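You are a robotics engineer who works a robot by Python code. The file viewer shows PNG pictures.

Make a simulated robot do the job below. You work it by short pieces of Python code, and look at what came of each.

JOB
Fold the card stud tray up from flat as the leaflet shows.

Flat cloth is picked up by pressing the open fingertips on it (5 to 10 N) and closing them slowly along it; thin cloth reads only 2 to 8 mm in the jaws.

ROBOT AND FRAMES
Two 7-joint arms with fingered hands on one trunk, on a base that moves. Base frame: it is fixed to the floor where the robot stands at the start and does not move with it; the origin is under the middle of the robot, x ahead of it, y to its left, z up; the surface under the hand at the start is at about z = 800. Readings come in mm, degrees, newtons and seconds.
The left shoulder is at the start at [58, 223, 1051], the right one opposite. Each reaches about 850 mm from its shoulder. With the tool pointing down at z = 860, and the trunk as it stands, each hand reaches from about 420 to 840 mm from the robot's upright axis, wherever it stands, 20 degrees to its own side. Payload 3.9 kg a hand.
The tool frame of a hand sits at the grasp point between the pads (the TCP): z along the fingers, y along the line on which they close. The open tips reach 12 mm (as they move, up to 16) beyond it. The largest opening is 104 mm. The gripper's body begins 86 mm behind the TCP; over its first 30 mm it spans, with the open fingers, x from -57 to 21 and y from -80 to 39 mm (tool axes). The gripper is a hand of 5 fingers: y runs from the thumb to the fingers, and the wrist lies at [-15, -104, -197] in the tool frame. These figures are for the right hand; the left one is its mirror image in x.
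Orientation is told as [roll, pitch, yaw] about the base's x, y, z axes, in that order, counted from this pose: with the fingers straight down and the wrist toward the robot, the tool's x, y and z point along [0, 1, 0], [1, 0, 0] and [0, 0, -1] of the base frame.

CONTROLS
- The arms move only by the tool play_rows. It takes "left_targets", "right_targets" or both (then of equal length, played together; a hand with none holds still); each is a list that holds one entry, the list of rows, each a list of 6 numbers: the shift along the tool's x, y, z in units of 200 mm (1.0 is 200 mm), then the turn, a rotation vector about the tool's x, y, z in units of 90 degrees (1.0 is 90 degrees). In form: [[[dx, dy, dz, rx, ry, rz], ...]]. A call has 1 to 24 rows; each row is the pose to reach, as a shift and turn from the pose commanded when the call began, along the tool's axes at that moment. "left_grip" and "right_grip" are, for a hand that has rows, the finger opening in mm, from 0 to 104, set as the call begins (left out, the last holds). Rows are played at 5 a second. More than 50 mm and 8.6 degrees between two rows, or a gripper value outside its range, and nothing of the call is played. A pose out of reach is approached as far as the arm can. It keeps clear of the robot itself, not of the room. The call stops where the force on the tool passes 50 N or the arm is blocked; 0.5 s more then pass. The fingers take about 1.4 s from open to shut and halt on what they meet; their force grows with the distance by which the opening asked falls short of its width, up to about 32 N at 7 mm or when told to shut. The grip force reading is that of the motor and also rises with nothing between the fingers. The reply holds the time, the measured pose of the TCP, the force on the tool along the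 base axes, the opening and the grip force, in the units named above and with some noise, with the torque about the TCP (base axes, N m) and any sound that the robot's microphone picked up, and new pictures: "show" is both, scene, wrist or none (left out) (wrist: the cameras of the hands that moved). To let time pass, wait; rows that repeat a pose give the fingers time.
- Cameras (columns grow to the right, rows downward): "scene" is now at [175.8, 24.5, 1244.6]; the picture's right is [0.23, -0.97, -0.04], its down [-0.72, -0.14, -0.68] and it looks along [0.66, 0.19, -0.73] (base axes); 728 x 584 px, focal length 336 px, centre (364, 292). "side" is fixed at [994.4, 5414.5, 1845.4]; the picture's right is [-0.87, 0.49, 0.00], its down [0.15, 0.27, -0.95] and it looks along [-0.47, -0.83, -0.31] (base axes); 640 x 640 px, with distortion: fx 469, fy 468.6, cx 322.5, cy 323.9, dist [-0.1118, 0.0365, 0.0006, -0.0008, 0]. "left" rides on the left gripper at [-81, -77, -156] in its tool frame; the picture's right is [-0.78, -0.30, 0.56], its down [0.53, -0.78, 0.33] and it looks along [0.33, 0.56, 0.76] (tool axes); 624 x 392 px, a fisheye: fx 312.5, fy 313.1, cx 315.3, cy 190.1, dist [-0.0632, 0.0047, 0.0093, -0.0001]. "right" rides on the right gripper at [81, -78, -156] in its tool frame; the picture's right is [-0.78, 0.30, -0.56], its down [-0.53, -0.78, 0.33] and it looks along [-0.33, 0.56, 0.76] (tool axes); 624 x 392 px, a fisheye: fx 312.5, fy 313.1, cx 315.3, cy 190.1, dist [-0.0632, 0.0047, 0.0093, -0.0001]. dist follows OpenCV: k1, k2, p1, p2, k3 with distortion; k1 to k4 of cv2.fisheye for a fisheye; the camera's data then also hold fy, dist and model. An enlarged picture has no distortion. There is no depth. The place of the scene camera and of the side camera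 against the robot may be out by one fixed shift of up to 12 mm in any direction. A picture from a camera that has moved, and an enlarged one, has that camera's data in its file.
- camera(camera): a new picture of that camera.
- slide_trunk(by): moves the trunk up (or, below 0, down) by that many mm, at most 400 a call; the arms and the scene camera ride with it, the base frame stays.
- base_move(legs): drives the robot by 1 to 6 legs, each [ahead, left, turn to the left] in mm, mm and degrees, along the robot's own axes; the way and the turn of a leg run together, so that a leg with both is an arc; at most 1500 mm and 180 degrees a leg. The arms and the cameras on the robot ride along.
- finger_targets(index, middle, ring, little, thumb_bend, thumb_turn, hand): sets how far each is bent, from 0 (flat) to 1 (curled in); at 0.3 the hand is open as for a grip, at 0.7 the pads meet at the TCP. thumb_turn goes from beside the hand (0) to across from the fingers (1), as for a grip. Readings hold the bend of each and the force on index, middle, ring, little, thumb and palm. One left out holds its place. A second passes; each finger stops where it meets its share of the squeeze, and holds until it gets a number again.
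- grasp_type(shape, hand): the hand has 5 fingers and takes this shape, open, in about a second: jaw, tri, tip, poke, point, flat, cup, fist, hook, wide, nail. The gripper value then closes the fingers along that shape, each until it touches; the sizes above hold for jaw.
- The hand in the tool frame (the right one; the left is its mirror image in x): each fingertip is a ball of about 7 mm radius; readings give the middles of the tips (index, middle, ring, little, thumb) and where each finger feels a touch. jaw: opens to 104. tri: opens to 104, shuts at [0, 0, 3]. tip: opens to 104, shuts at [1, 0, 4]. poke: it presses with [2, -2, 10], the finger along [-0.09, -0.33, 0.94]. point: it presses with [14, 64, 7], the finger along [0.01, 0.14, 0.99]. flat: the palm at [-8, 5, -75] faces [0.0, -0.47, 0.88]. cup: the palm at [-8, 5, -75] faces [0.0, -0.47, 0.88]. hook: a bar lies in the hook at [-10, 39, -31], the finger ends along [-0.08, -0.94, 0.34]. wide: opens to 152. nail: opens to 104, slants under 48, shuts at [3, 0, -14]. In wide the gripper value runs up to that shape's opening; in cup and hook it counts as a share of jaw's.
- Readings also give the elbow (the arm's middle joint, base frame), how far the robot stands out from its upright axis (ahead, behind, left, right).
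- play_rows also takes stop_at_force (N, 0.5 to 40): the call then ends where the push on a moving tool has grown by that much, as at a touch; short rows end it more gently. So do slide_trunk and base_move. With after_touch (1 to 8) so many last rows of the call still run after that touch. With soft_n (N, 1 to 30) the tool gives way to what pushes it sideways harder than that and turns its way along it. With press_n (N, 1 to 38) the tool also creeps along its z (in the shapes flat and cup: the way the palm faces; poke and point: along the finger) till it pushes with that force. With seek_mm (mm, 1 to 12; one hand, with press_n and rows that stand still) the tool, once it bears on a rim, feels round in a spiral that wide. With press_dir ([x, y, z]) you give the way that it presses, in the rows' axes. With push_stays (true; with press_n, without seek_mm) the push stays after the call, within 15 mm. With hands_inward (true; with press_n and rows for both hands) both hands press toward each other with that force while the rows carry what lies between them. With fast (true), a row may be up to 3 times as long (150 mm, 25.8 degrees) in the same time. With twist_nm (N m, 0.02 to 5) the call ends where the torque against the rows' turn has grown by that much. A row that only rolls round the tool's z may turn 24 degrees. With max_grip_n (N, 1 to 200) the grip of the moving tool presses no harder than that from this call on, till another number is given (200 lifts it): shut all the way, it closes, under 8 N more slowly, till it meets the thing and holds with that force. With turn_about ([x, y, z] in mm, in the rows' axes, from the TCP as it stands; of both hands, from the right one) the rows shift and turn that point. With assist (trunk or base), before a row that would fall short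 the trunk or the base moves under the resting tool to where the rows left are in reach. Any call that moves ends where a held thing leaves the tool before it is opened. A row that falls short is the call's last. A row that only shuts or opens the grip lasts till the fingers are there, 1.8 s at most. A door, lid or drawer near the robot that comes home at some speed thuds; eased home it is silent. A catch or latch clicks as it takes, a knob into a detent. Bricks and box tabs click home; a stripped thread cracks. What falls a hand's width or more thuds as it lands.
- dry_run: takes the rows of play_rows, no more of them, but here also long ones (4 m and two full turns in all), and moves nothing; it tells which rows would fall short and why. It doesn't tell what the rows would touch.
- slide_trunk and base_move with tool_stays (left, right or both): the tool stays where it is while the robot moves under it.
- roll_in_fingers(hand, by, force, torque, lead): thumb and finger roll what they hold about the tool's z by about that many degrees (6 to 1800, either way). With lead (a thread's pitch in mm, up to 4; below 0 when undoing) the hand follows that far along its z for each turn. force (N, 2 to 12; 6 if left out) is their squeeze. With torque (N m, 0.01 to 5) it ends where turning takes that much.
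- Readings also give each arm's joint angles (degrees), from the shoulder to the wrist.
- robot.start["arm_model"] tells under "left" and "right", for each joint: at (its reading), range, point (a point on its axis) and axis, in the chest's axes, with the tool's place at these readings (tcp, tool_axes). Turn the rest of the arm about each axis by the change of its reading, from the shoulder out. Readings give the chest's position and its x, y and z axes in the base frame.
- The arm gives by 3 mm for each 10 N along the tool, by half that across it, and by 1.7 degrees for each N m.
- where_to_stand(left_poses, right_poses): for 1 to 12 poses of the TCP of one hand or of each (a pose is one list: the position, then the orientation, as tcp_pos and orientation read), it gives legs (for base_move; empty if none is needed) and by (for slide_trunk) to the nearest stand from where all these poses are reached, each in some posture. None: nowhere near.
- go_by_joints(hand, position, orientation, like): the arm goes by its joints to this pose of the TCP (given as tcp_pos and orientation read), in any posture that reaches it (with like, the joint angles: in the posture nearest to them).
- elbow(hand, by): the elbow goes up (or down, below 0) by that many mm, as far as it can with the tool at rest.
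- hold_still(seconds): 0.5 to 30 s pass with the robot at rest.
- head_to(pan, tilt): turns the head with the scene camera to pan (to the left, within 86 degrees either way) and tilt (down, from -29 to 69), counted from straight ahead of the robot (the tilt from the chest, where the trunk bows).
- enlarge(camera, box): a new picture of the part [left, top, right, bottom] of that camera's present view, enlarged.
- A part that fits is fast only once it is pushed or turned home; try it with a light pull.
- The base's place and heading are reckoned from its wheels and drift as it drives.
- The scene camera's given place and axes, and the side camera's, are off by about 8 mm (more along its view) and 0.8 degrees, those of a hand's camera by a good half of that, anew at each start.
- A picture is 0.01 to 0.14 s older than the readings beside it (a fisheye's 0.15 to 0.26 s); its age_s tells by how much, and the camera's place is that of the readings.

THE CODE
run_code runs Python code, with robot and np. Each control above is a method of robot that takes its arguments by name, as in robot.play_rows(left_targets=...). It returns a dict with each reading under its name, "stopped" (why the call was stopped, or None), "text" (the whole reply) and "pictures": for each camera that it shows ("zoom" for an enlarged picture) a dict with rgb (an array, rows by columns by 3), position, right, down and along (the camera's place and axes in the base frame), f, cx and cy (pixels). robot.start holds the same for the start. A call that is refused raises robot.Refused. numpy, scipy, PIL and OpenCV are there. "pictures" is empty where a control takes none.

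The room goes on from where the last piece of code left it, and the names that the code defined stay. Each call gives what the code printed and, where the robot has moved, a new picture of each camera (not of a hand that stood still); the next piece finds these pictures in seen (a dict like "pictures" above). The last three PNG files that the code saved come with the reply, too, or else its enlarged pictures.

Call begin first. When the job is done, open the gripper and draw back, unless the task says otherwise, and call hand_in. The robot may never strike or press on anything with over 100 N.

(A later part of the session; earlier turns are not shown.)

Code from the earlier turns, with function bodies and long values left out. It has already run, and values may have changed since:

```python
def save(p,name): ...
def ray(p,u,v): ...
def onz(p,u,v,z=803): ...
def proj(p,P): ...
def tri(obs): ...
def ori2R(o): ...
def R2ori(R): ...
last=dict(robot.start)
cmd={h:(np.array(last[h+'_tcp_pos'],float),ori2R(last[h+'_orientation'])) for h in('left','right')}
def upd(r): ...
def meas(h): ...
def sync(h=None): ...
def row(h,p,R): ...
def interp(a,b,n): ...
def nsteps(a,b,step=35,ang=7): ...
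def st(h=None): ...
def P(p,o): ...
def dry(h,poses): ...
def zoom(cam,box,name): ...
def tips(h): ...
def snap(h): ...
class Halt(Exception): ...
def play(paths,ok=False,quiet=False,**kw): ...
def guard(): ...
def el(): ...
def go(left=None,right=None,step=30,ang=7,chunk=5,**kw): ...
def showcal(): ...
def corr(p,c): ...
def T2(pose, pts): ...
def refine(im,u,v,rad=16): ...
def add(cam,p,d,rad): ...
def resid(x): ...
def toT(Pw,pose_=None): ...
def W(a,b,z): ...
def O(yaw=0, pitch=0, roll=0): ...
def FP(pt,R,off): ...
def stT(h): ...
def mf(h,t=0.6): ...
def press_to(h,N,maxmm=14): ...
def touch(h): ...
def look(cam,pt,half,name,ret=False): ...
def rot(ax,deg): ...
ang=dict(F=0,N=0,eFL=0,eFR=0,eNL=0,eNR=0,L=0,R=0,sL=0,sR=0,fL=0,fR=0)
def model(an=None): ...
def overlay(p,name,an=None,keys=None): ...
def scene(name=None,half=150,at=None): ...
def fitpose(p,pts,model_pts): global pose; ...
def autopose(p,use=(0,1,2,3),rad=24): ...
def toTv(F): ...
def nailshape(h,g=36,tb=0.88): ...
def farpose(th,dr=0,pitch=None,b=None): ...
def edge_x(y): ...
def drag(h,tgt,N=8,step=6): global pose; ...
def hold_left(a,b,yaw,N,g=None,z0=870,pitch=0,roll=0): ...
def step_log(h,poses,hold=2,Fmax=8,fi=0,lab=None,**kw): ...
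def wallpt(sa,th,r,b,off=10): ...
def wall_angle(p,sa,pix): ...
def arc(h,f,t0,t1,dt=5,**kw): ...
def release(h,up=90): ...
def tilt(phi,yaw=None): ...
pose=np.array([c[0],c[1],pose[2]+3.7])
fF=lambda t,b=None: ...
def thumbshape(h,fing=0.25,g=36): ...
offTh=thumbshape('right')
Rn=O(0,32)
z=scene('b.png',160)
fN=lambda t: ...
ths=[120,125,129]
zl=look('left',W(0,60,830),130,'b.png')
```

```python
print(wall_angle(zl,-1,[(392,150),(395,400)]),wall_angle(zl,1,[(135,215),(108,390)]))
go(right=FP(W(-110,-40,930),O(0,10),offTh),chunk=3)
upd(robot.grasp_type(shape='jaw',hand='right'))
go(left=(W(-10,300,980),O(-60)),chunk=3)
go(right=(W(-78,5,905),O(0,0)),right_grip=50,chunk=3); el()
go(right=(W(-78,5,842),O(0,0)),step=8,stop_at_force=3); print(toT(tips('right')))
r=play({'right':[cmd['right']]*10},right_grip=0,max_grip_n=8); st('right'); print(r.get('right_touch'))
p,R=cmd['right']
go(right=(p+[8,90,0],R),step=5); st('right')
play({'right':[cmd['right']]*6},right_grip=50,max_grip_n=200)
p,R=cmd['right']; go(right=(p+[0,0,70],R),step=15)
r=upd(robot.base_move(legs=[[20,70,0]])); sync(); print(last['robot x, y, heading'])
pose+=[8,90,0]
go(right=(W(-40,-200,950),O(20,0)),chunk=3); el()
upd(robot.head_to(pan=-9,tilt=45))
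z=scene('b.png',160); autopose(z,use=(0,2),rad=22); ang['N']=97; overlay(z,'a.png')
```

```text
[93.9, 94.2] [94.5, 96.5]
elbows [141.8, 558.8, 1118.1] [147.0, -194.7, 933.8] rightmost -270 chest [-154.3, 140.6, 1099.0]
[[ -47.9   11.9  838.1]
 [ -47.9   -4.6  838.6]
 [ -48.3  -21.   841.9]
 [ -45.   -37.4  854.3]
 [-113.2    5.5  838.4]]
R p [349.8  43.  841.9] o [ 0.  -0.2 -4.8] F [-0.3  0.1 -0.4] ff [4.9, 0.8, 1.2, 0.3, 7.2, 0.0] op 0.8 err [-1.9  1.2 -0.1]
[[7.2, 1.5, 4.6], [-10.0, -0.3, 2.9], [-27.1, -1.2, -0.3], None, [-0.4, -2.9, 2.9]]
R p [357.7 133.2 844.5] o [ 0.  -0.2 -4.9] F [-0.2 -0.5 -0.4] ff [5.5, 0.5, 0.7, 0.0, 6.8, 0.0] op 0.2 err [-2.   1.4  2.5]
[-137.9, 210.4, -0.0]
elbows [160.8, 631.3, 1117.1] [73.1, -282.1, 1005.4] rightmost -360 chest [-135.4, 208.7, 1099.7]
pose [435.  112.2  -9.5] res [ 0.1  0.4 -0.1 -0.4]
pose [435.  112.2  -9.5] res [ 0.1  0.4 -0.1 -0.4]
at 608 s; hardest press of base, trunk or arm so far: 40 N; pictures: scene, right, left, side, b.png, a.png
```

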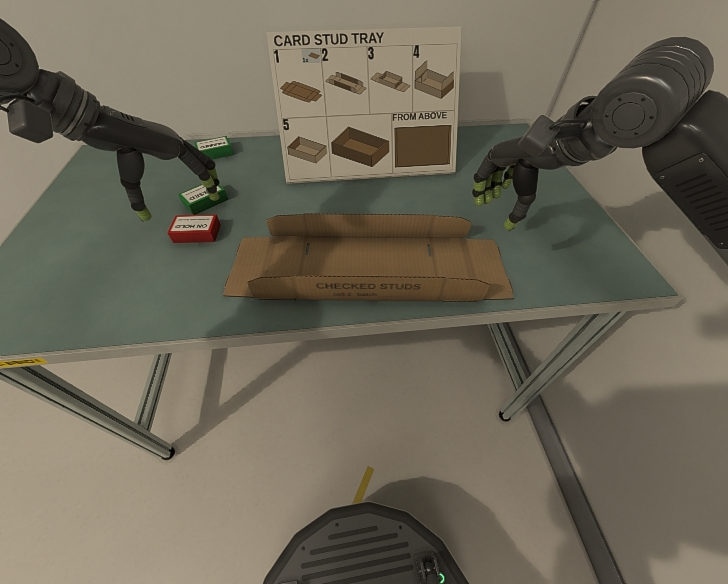

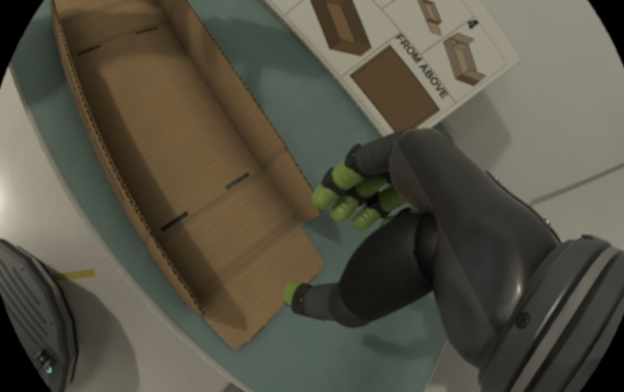

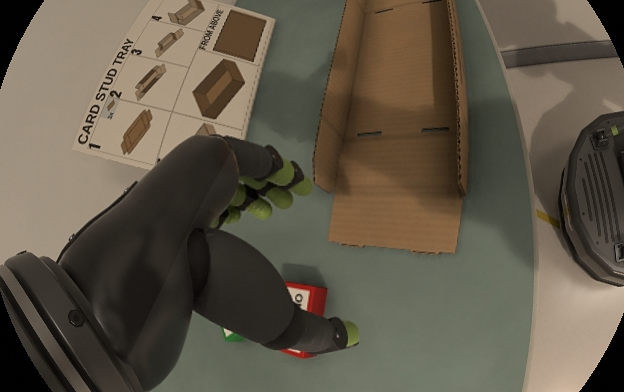

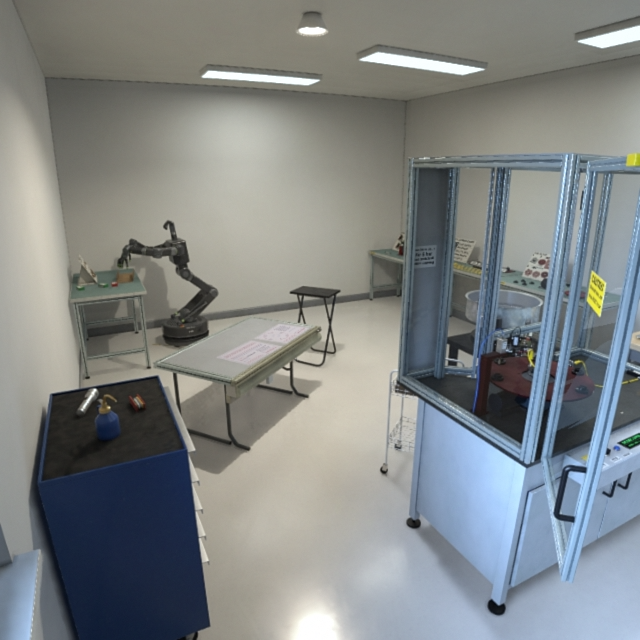

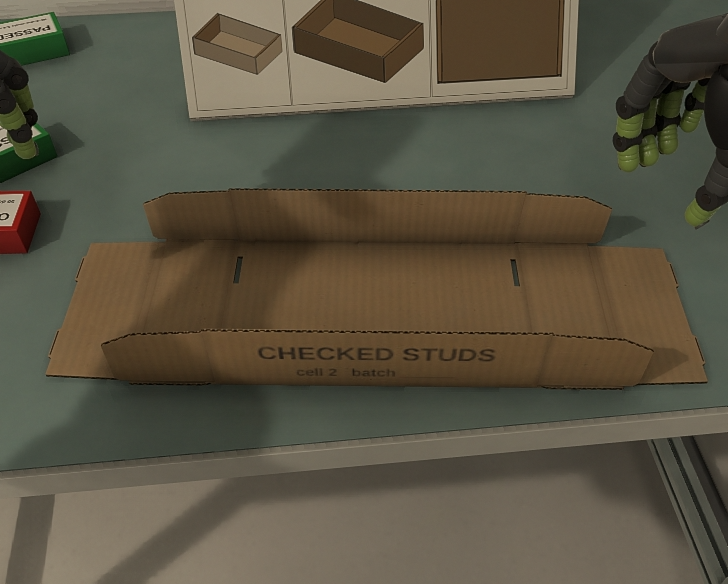

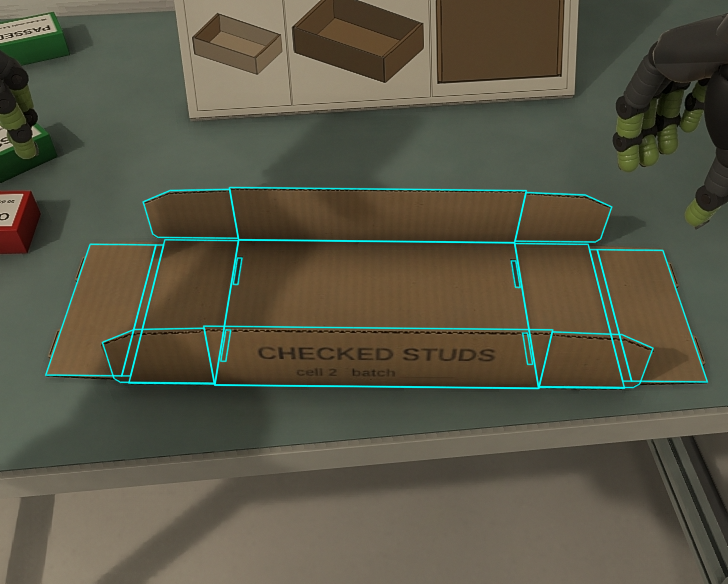

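```python
go(left=(W(10,260,935),O(-80)),chunk=3); el()
go(right=(W(10,-260,935),O(80)),chunk=2); el()
upd(robot.hold_still(seconds=0.6))
zl=look('left',W(0,130,830),110,'b.png'); ang['N']=94; ang['F']=93
zr=look('right',W(0,-130,830),110,'c.png')
overlay(zl,'a.png')
```

```text
elbows [211.7, 548.2, 1100.7] [71.0, -281.4, 1005.7] rightmost -360 chest [-135.2, 208.9, 1099.7]
elbows [211.7, 548.2, 1100.7] [97.8, -261.7, 1013.3] rightmost -338 chest [-133.6, 207.9, 1098.0]
at 615 s; hardest press of base, trunk or arm so far: 40 N; pictures: scene, right, left, side, b.png, c.png, a.png
```

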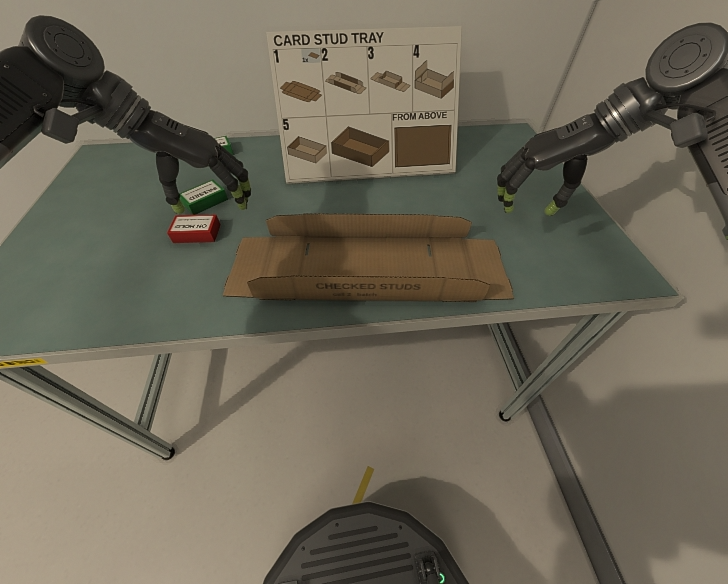

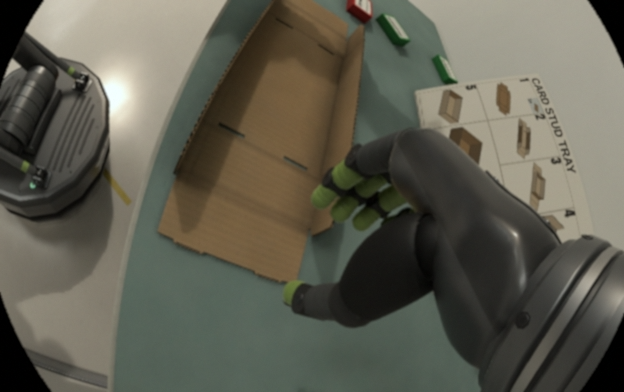

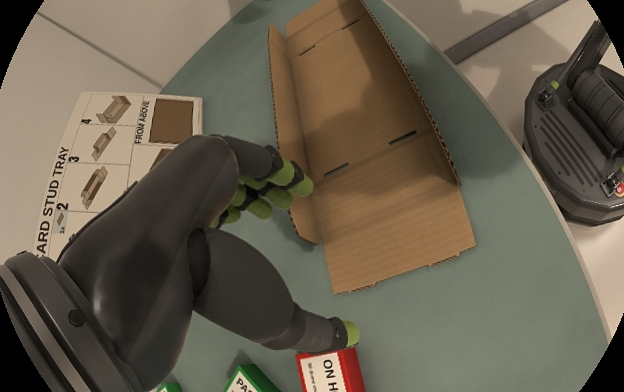

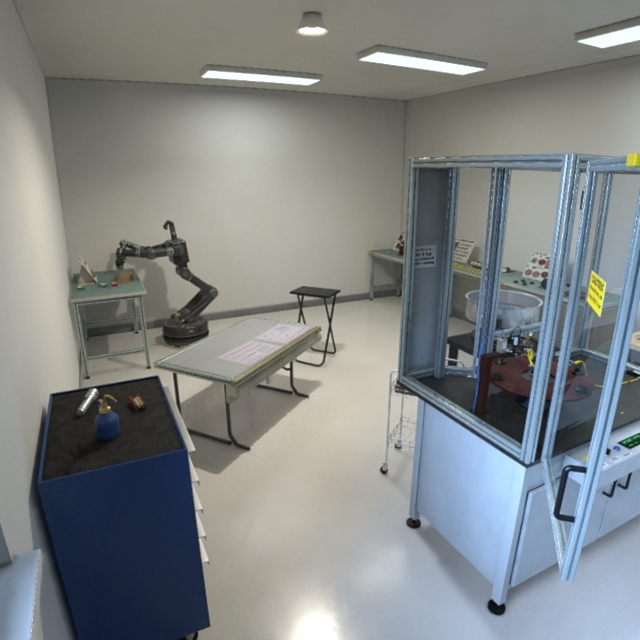

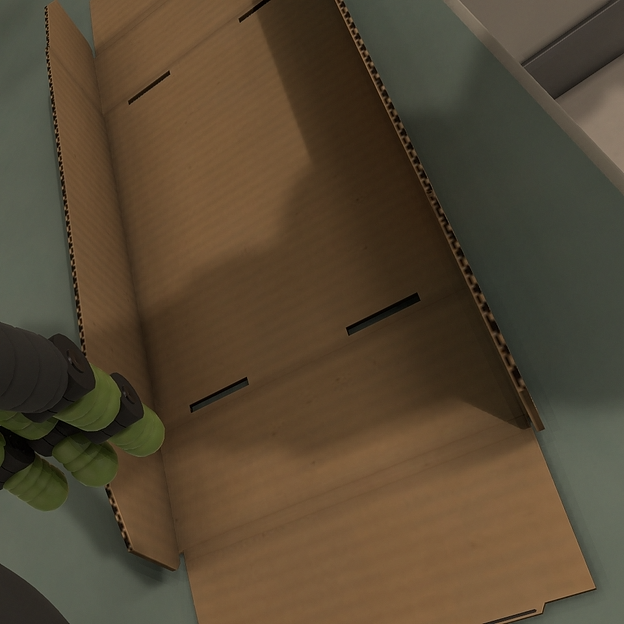

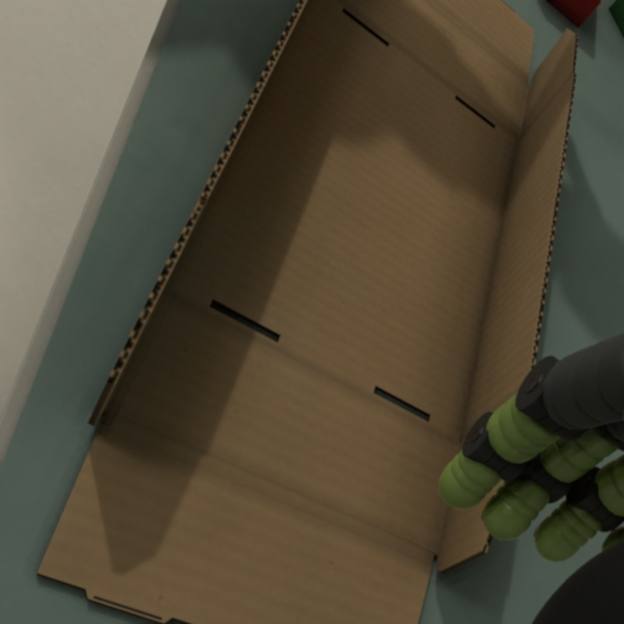

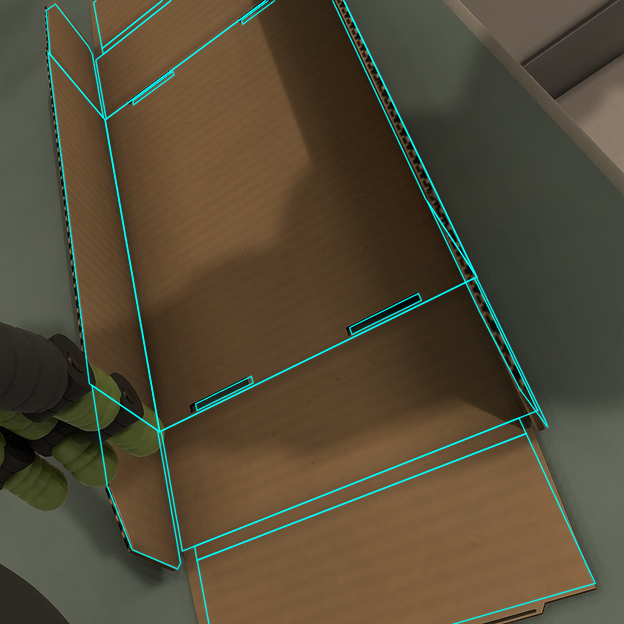

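```python
for nm,q in {'slotFa':(191,409),'slotFb':(247,381),'slotNa':(347,331),'slotNb':(419,297),'flap near corner':(596,588),'flap near edge':(545,460),'flap far edge':(197,620),'flap far edge2':(188,560),'tab a':(545,603),'tab b':(541,612),'farcrease':(133,280),'farcrease2':(112,150),'strip line1':(330,500),'strip line2':(330,512)}.items(): print(nm,toT(onz(zl,*q,803)))
for nm,q in {'near top in':(437,212),'near top out':(443,208),'near top in2':(365,65),'near top out2':(371,62),'far top in':(77,270),'far top out':(72,271),'far in2':(60,130)}.items(): print(nm,toT(onz(zl,*q,863.5)))
print('right cam')
for nm,q in {'slotNa':(212,303),'slotNb':(279,337),'slotFa':(376,389),'slotFb':(430,417),'flap near corner':(39,573),'flap near edge':(88,450),'flap far edge':(420,615),'farcrease':(497,260)}.items(): print(nm,toT(onz(zr,*q,803)))
for nm,q in {'near top in':(208,200),'near top out':(201,197),'far top in':(546,280),'far top out':(550,281)}.items(): print(nm,toT(onz(zr,*q,863.5)))
```

```text
slotFa [ 61.9 122.6 803. ]
slotFb [ 28.7 122.4 803. ]
slotNa [-24.8 122.1 803. ]
slotNb [-59.  122.8 803. ]
flap near corner [-74.7 261.3 803. ]
flap near edge [-77.1 212.8 803. ]
flap far edge [ 80.2 227.3 803. ]
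flap far edge2 [ 79.3 198.8 803. ]
tab a [-58.  261.5 803. ]
tab b [-55.7 264.  803. ]
farcrease [ 82.5  21.8 803. ]
farcrease2 [ 81.2 -92.2 803. ]
strip line1 [  5.3 196.6 803. ]
strip line2 [  6.8 201.7 803. ]
near top in [-80.4 134.5 863.5]
near top out [-82.7 134.2 863.5]
near top in2 [-79.5  47.7 863.5]
near top out2 [-82.   48.2 863.5]
far top in [ 78.4  57.9 863.5]
far top out [ 81.6  56.5 863.5]
far in2 [ 77.9 -49.1 863.5]
right cam
slotNa [ -58.4 -122.   803. ]
slotNb [ -25.2 -121.6  803. ]
slotFa [  28.7 -122.5  803. ]
slotFb [  61.8 -122.5  803. ]
flap near corner [ -75.2 -259.5  803. ]
flap near edge [ -78.2 -210.1  803. ]
flap far edge [  78.4 -225.3  803. ]
farcrease [ 84.5   8.1 803. ]
near top in [ -79.1 -124.   863.5]
near top out [ -81.7 -124.4  863.5]
far top in [ 80.2 -54.7 863.5]
far top out [ 82.8 -53.6 863.5]
at 615 s; hardest press of base, trunk or arm so far: 40 N; pictures: none, as the robot has not moved
```

```python
c=W(1.7,0,0); pose[:2]=c[:2]
A0=82.0
go(left=(W(160,230,945),O(-90)),chunk=3); el()
upd(robot.hold_still(seconds=0.6))
zl=look('left',W(40,110,830),100,'b.png'); print(toT(zl['position']))
```

```text
['left hand out of reach, approached as far as the arm can: row 2 (row 2: the arm is stretched; short by 23.0 mm and 1.0 degrees)']
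Traceback (most recent call last):
  File "code65", line 4, in <module>
    go(left=(W(160,230,945),O(-90)),chunk=3); el()
    ~~^^^^^^^^^^^^^^^^^^^^^^^^^^^^^^^^^^^^^^
  File "code11", line 15, in go
    r=play({h:Pp[i:i+chunk] for h,Pp in paths.items()},**kw)
  File "code10", line 20, in play
    if any('leant' in l or 'short' in l for l in extra) and not ok: raise Halt(str(extra))
                                                                    ^^^^^^^^^^^^^^^^^^^^^^
Halt: ['left hand out of reach, approached as far as the arm can: row 2 (row 2: the arm is stretched; short by 23.0 mm and 1.0 degrees)']
at 616 s; hardest press of base, trunk or arm so far: 40 N; pictures: scene, left, side
```

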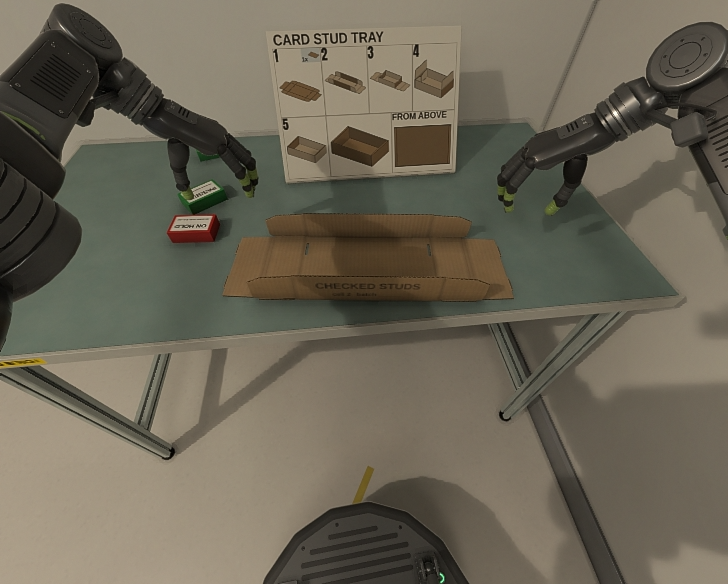

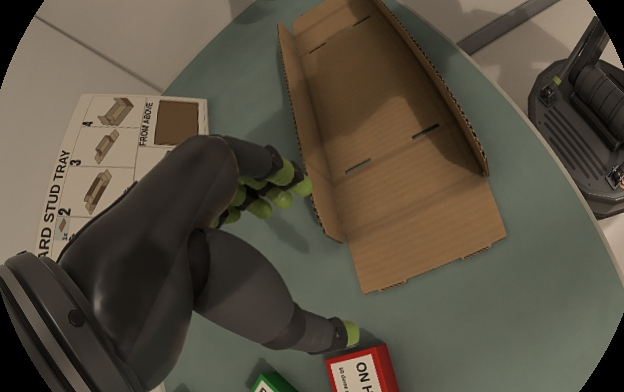

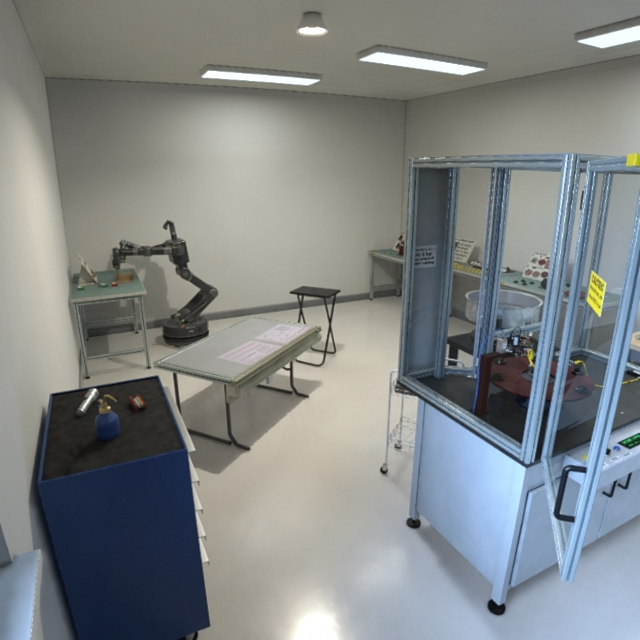

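```python
sync('left')
go(left=(W(20,250,945),O(-85)),chunk=3)
r=upd(robot.base_move(legs=[[80,-10,0]])); sync(); print(last['robot x, y, heading']); el()
dry('left',[(W(150,230,940),O(-90))])
go(left=(W(150,230,940),O(-90)),chunk=2); el()
upd(robot.hold_still(seconds=0.6))
zl=look('left',W(40,110,830),100,'b.png'); print(toT(zl['position']))
```

```text
[-57.3, 194.1, 0.0]
elbows [298.4, 513.8, 1110.4] [179.1, -272.5, 1011.6] rightmost -354 chest [-53.9, 198.6, 1098.3]
left hand would fall short: row 1 (row 1: the arm is stretched; short by 42.0 mm and 4.0 degrees; no clear posture reaches the last pose from here; it does with the base 100.0 mm ahead and 0.0 to the left; it does with the tool turned by [-5.0, -30.0, 0.0] degrees about the base axes; with assist the robot looks for a place from which the rows are in reach)
left fingertips at the last pose, as now bent (base frame): [[609.0, 267.0, 934.0], [625.0, 263.0, 934.0], [642.0, 260.0, 938.0], [657.0, 257.0, 953.0], [631.0, 363.0, 935.0]]
['left hand out of reach, approached as far as the arm can: row 1 (row 1: joint 4 at its end (1 is at the shoulder); short by 12.0 mm and 1.0 degrees)']
Traceback (most recent call last):
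  File "code66", line 6, in <module>
    go(left=(W(150,230,940),O(-90)),chunk=2); el()
    ~~^^^^^^^^^^^^^^^^^^^^^^^^^^^^^^^^^^^^^^
  File "code11", line 15, in go
    r=play({h:Pp[i:i+chunk] for h,Pp in paths.items()},**kw)
  File "code10", line 20, in play
    if any('leant' in l or 'short' in l for l in extra) and not ok: raise Halt(str(extra))
                                                                    ^^^^^^^^^^^^^^^^^^^^^^
Halt: ['left hand out of reach, approached as far as the arm can: row 1 (row 1: joint 4 at its end (1 is at the shoulder); short by 12.0 mm and 1.0 degrees)']
at 621 s; hardest press of base, trunk or arm so far: 40 N; pictures: scene, right, left, side
```

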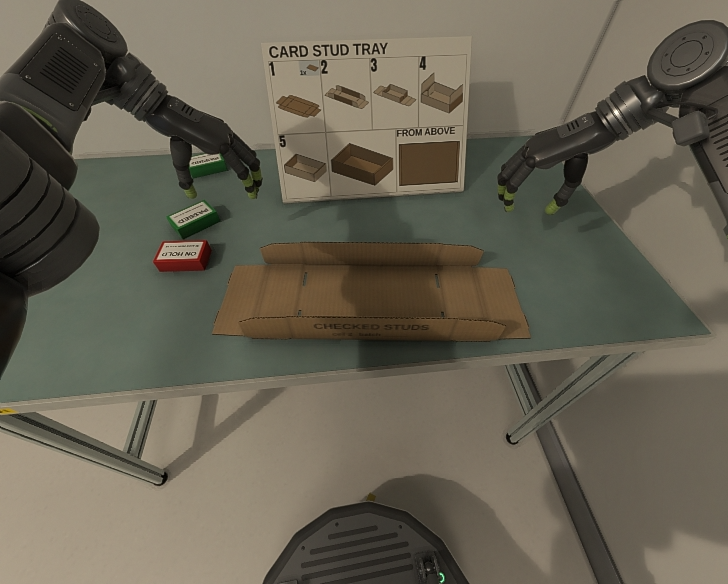

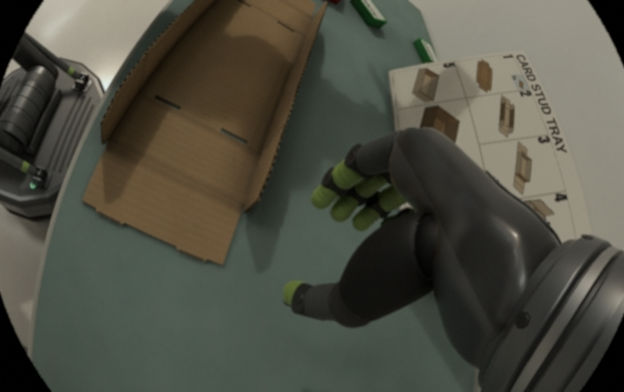

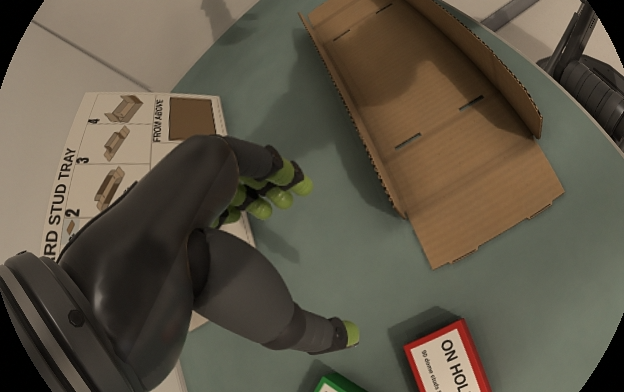

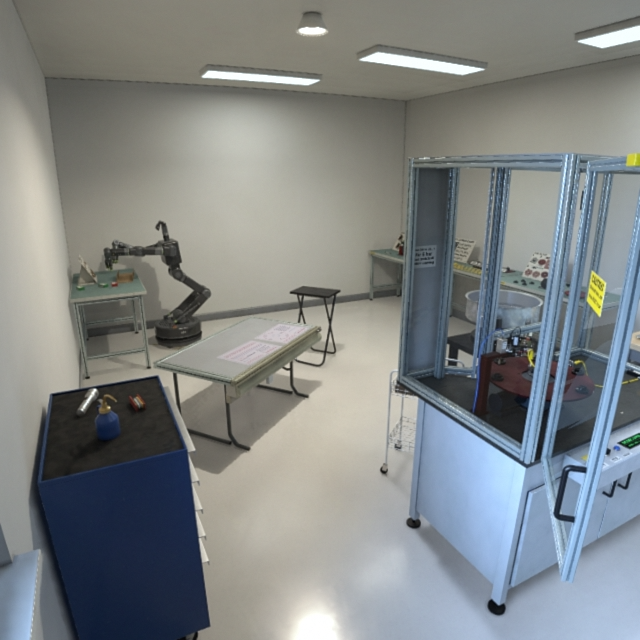

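```python
sync('left'); st('left'); print(last['left_joint angles'])
zl0=zl
zl=look('left',W(20,110,830),100,'b.png'); print(toT(zl['position']))
z=scene('c.png',170); autopose(z,use=(0,2),rad=22); ang['N']=90; ang['F']=92; overlay(zl,'a.png')
```

```text
L p [589.1 338.2 942. ] o [  0.    0.1 -95.9] F [-0.1  0.  -0.2] ff [0.0, 0.0, 0.0, 0.1, 0.2, 0.1] op 85.5 err [0. 0. 0.]
[100.8, 2.3, -81.3, 1.5, 118.3, -97.5, -92.7]
[  25.3  314.4 1093.8]
pose [435.  112.1  -9.6] res [ 0.1  0.4 -0.1 -0.4]
pose [435.  112.1  -9.6] res [ 0.1  0.4 -0.1 -0.4]
at 621 s; hardest press of base, trunk or arm so far: 40 N; pictures: b.png, c.png, a.png
```

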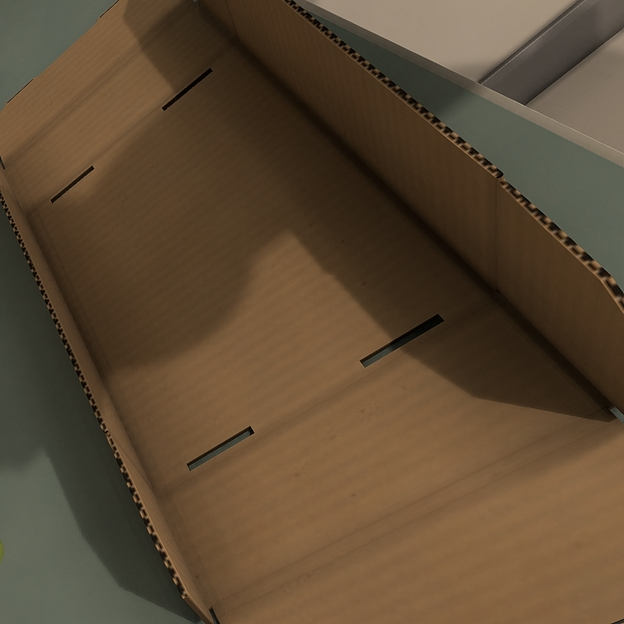

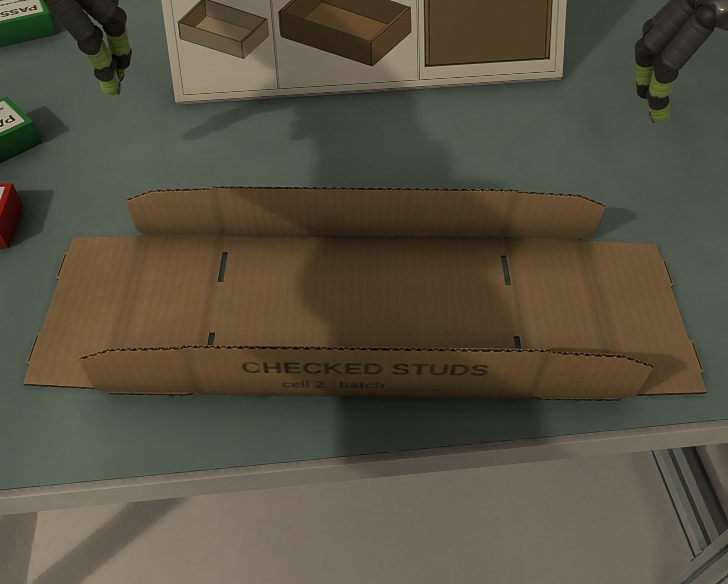

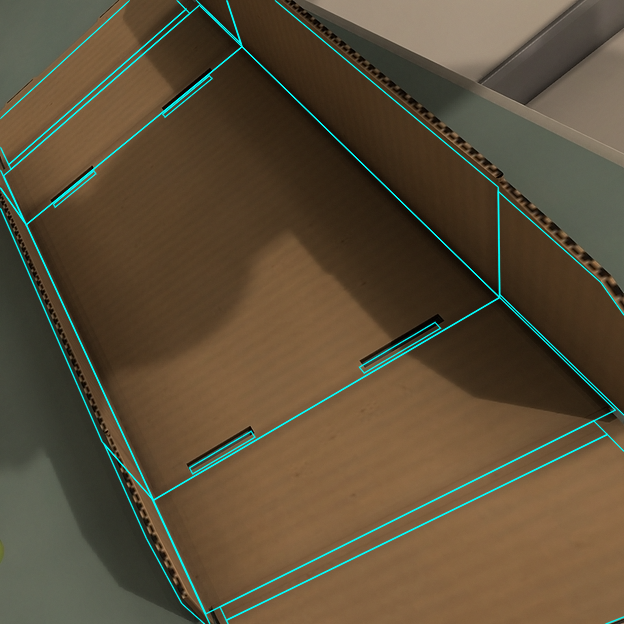

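```python
for nm,q in {'slotFa':(189,467),'slotFb':(252,430),'slotNa':(362,364),'slotNb':(441,318),'near corner':(498,293),'far corner':(166,497)}.items(): print(nm,toT(onz(zl,*q,803)))
for zz in (862,864,866):
  print(zz,[toT(onz(zl,*q,zz)) for q in [(109,431),(57,310),(497,180),(400,98)]],[toT(onz(zl0,*q,zz)) for q in [(77,270),(437,212)]])
go(left=(W(-10,240,940),O(-70)),chunk=2,ok=True); el(); print(last['left_joint angles']); st('left')
```

```text
slotFa [ 59.1 120.5 803. ]
slotFb [ 25.6 120.6 803. ]
slotNa [-27.6 120.2 803. ]
slotNb [-61.7 120.6 803. ]
near corner [-82.5 124.4 803. ]
far corner [ 75.5 128.9 803. ]
862 [array([ 75.5, 122.2, 862. ]), array([ 74.4,  37.7, 862. ]), array([-84. , 122.1, 862. ]), array([-84.4,  59.4, 862. ])] [array([ 79.3,  56.4, 862. ]), array([-80.6, 133.3, 862. ])]
864 [array([ 75. , 123.8, 864. ]), array([ 74. ,  40.1, 864. ]), array([-83. , 123.8, 864. ]), array([-83.4,  61.6, 864. ])] [array([ 77.9,  58.7, 864. ]), array([-80.6, 134.9, 864. ])]
866 [array([ 74.6, 125.5, 866. ]), array([ 73.6,  42.5, 866. ]), array([-82.1, 125.4, 866. ]), array([-82.5,  63.8, 866. ])] [array([ 76.5,  61. , 866. ]), array([-80.7, 136.6, 866. ])]
elbows [225.5, 642.7, 1097.6] [183.3, -272.0, 1011.7] rightmost -354 chest [-54.5, 198.8, 1098.2]
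[95.9, 45.6, -81.5, 88.6, 112.3, -68.5, -39.8]
L p [465.7 349.  939.7] o [  0.2  -0.2 -79.8] F [-0.2 -0.5 -0.9] ff [0.0, 0.1, 0.0, 0.0, 0.0, 0.0] op 85.5 err [ 0.4 -1.4 -0.3]
at 625 s; hardest press of base, trunk or arm so far: 40 N; pictures: scene, left, side
```

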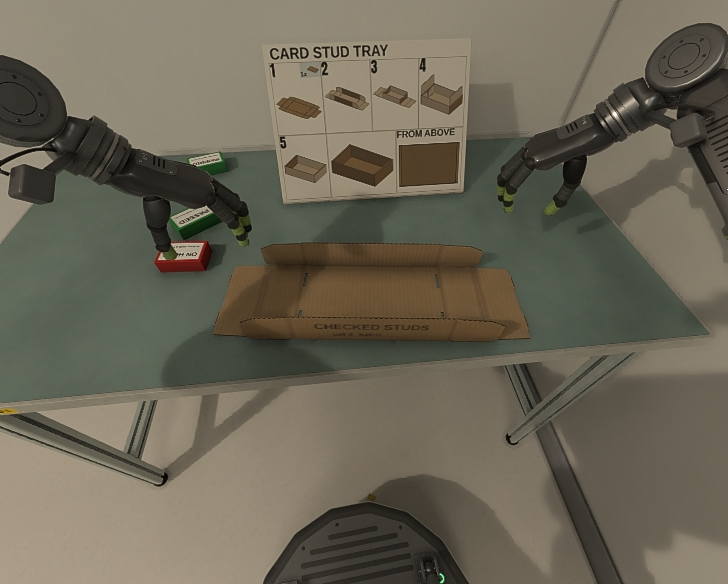

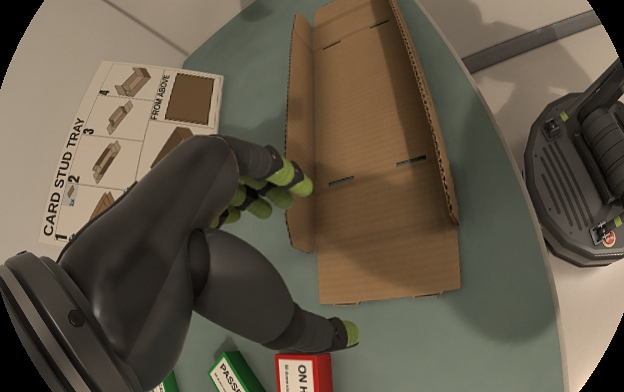

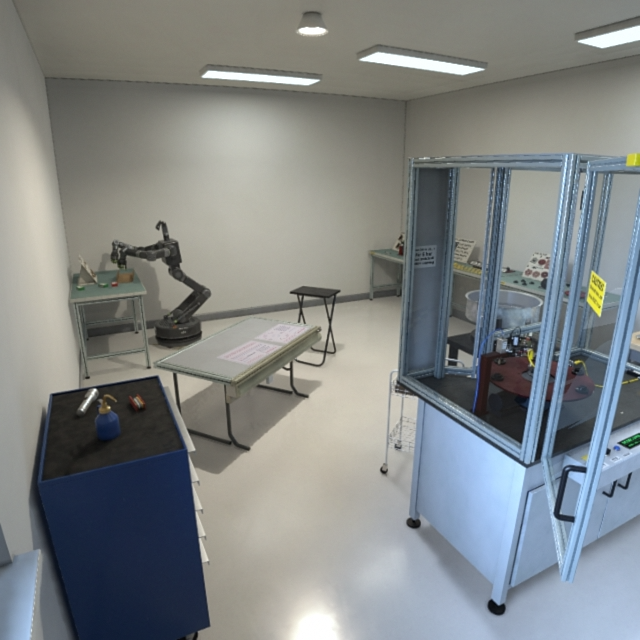

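```python
A0=81.5; HW=62.; ang['F']=95; ang['N']=89.5
c=W(0.5,0,0); pose[:2]=c[:2]
def hold(h,a,b,yaw,N,g=None,z0=905,pitch=0,zf=803):
    kw={h+'_grip':g} if g is not None else {}
    R=O(yaw,pitch)
    go(**{h:(W(a,b,z0),R)},chunk=3,**kw)
    go(**{h:(W(a,b,zf+25),R)},step=9,stop_at_force=3)
    go(**{h:(W(a,b,805),R)},step=2,stop_at_force=3,quiet=True)
    r=play({h:[cmd[h]]*15},press_n=N,push_stays=True); print('hold',toT(meas(h)[0]),last[h+'_contact_force'],last[h+'_finger forces']); el()
offTL=thumbshape('left')
hold('right',-15,-66,78,25,g=75)
RL=O(-80,38)
go(left=FP(W(45,90,910),RL,offTL),chunk=3); el()
go(left=FP(W(45,90,850),RL,offTL),step=10,stop_at_force=2.5)
aa=[58,62,65,68,71,74,76]
step_log('left',[FP(W(a,90,850),RL,offTL) for a in aa],fi=4,Fmax=4,lab=aa)
z=scene('b.png',170); overlay(z,'a.png',keys=['F','N','floor'])
```

```text
[[-6.1, 64.0, 0.9], [10.7, 66.5, 3.0], [27.8, 56.5, -1.0], [39.7, 39.8, -15.4], [-1.2, -25.2, -15.9]]
hold [-13.4 -64.  814.8] [-0.6, -1.5, 24.0] [7.5, 5.0, 0.0, 0.1, 12.2, 0.1]
elbows [227.0, 641.0, 1097.2] [163.1, -239.5, 925.2] rightmost -326 chest [-57.2, 200.3, 1099.4]
elbows [266.0, 543.5, 981.6] [163.1, -239.5, 925.2] rightmost -326 chest [-57.1, 199.9, 1099.2]
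58 tip [ 58.2  88.  850.1] F [0.5 0.  0.3] ff [0.1, 0.0, 0.0, 0.0, 0.0, 0.0] t [] | other [-1.2 -0.2 25.6]
62 tip [ 61.7  87.2 850.8] F [ 0.1  0.  -0.1] ff [0.1, 0.1, 0.1, 0.0, 0.0, 0.1] t [] | other [-1.3  0.1 25.4]
65 tip [ 64.6  87.4 852.2] F [ 0.4 -0.3  0.3] ff [0.0, 0.0, 0.0, 0.1, 0.0, 0.1] t [] | other [-1.1  0.3 25.8]
68 tip [ 67.6  88.  851.4] F [ 0.3 -0.2 -0.2] ff [0.0, 0.0, 0.0, 0.0, 0.0, 0.0] t [] | other [-1.3  0.3 25.6]
71 tip [ 71.6  87.3 849. ] F [-0.3  0.4  0. ] ff [0.1, 0.0, 0.0, 0.0, 0.4, 0.0] t [[9.9, -45.9, -18.3]] | other [-1.2  0.1 25.5]
74 tip [ 72.4  89.2 850. ] F [-0.9  0.   0.2] ff [0.0, 0.0, 0.0, 0.0, 0.6, 0.0] t [[11.0, -46.4, -17.5]] | other [-1.3  0.1 25.8]
76 tip [ 74.9  89.2 849.8] F [-0.5  0.2  0.3] ff [0.1, 0.0, 0.0, 0.0, 1.0, 0.0] t [[9.0, -46.6, -16.1]] | other [-0.6  0.4 25.5]
at 658 s; hardest press of base, trunk or arm so far: 40 N; pictures: scene, right, left, side, b.png, a.png
```

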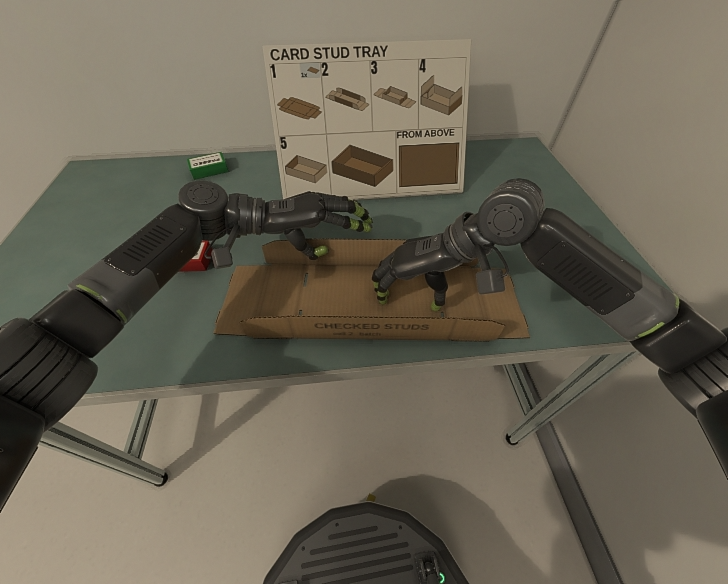

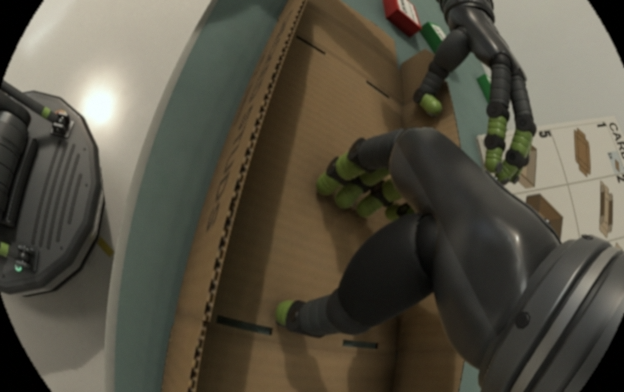

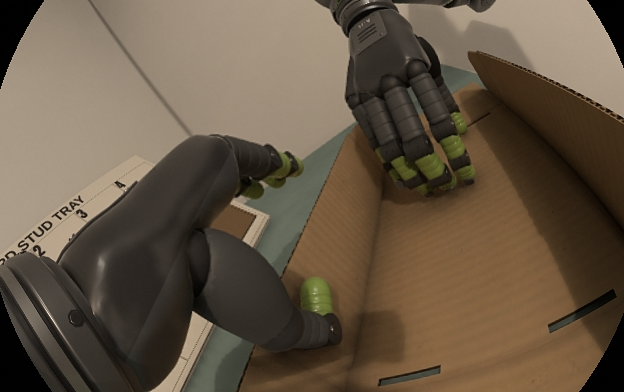

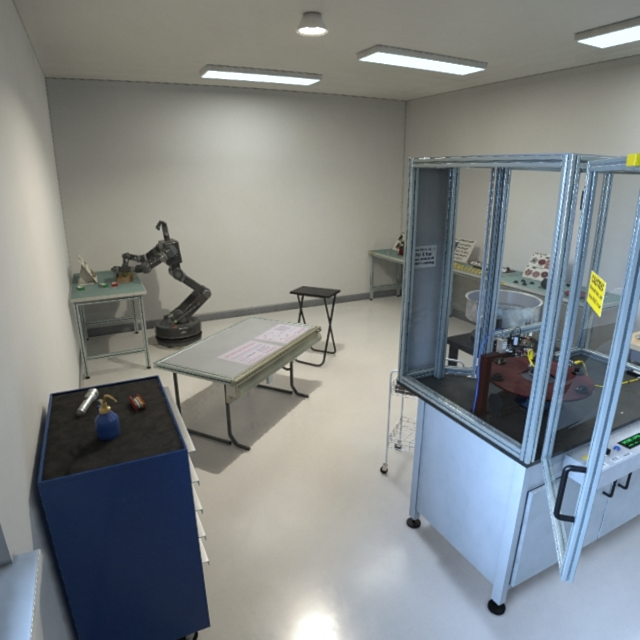

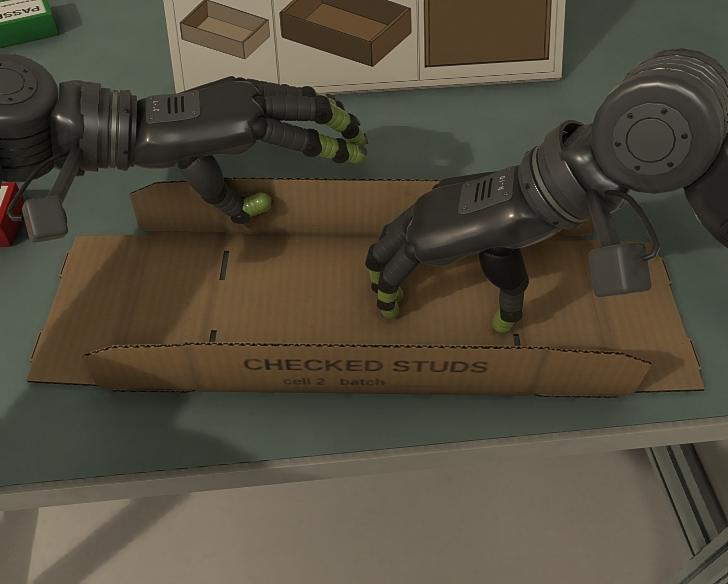

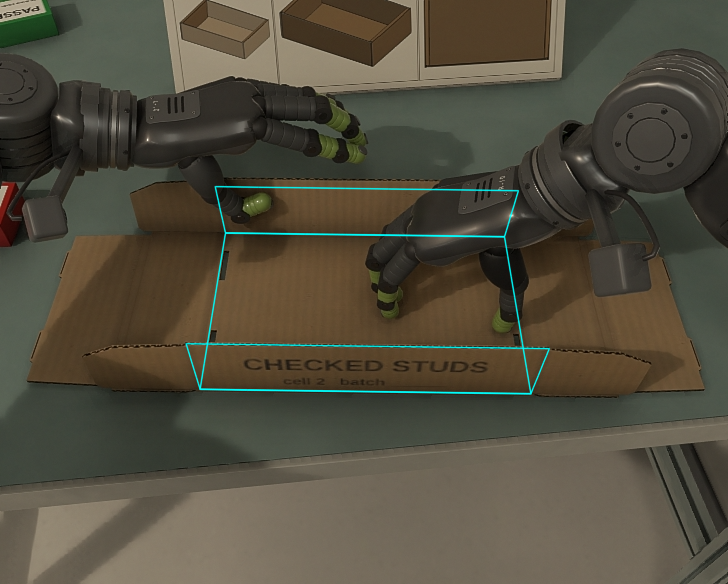

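```python
aa=[78]
step_log('left',[FP(W(a,90,850),RL,offTL) for a in aa],fi=4,Fmax=4,lab=aa)
z1=look('scene',W(80,60,840),45,'c.png')
go(left=FP(W(50,90,850),RL,offTL),step=5)
go(left=FP(W(20,200,900),RL,offTL),step=20)
z=look('scene',W(80,60,840),45,'b.png'); ang['F']=90; overlay(z,'a.png',keys=['F','N','floor','slot0'])
```

```text
78 tip [ 77.   88.4 850. ] F [-1.5  0.2 -0.1] ff [0.1, 0.0, 0.1, 0.1, 1.2, 0.0] t [[9.2, -47.1, -16.7]] | other [-1.1 -0.  25.3]
at 663 s; hardest press of base, trunk or arm so far: 40 N; pictures: scene, left, side, c.png, b.png, a.png
```

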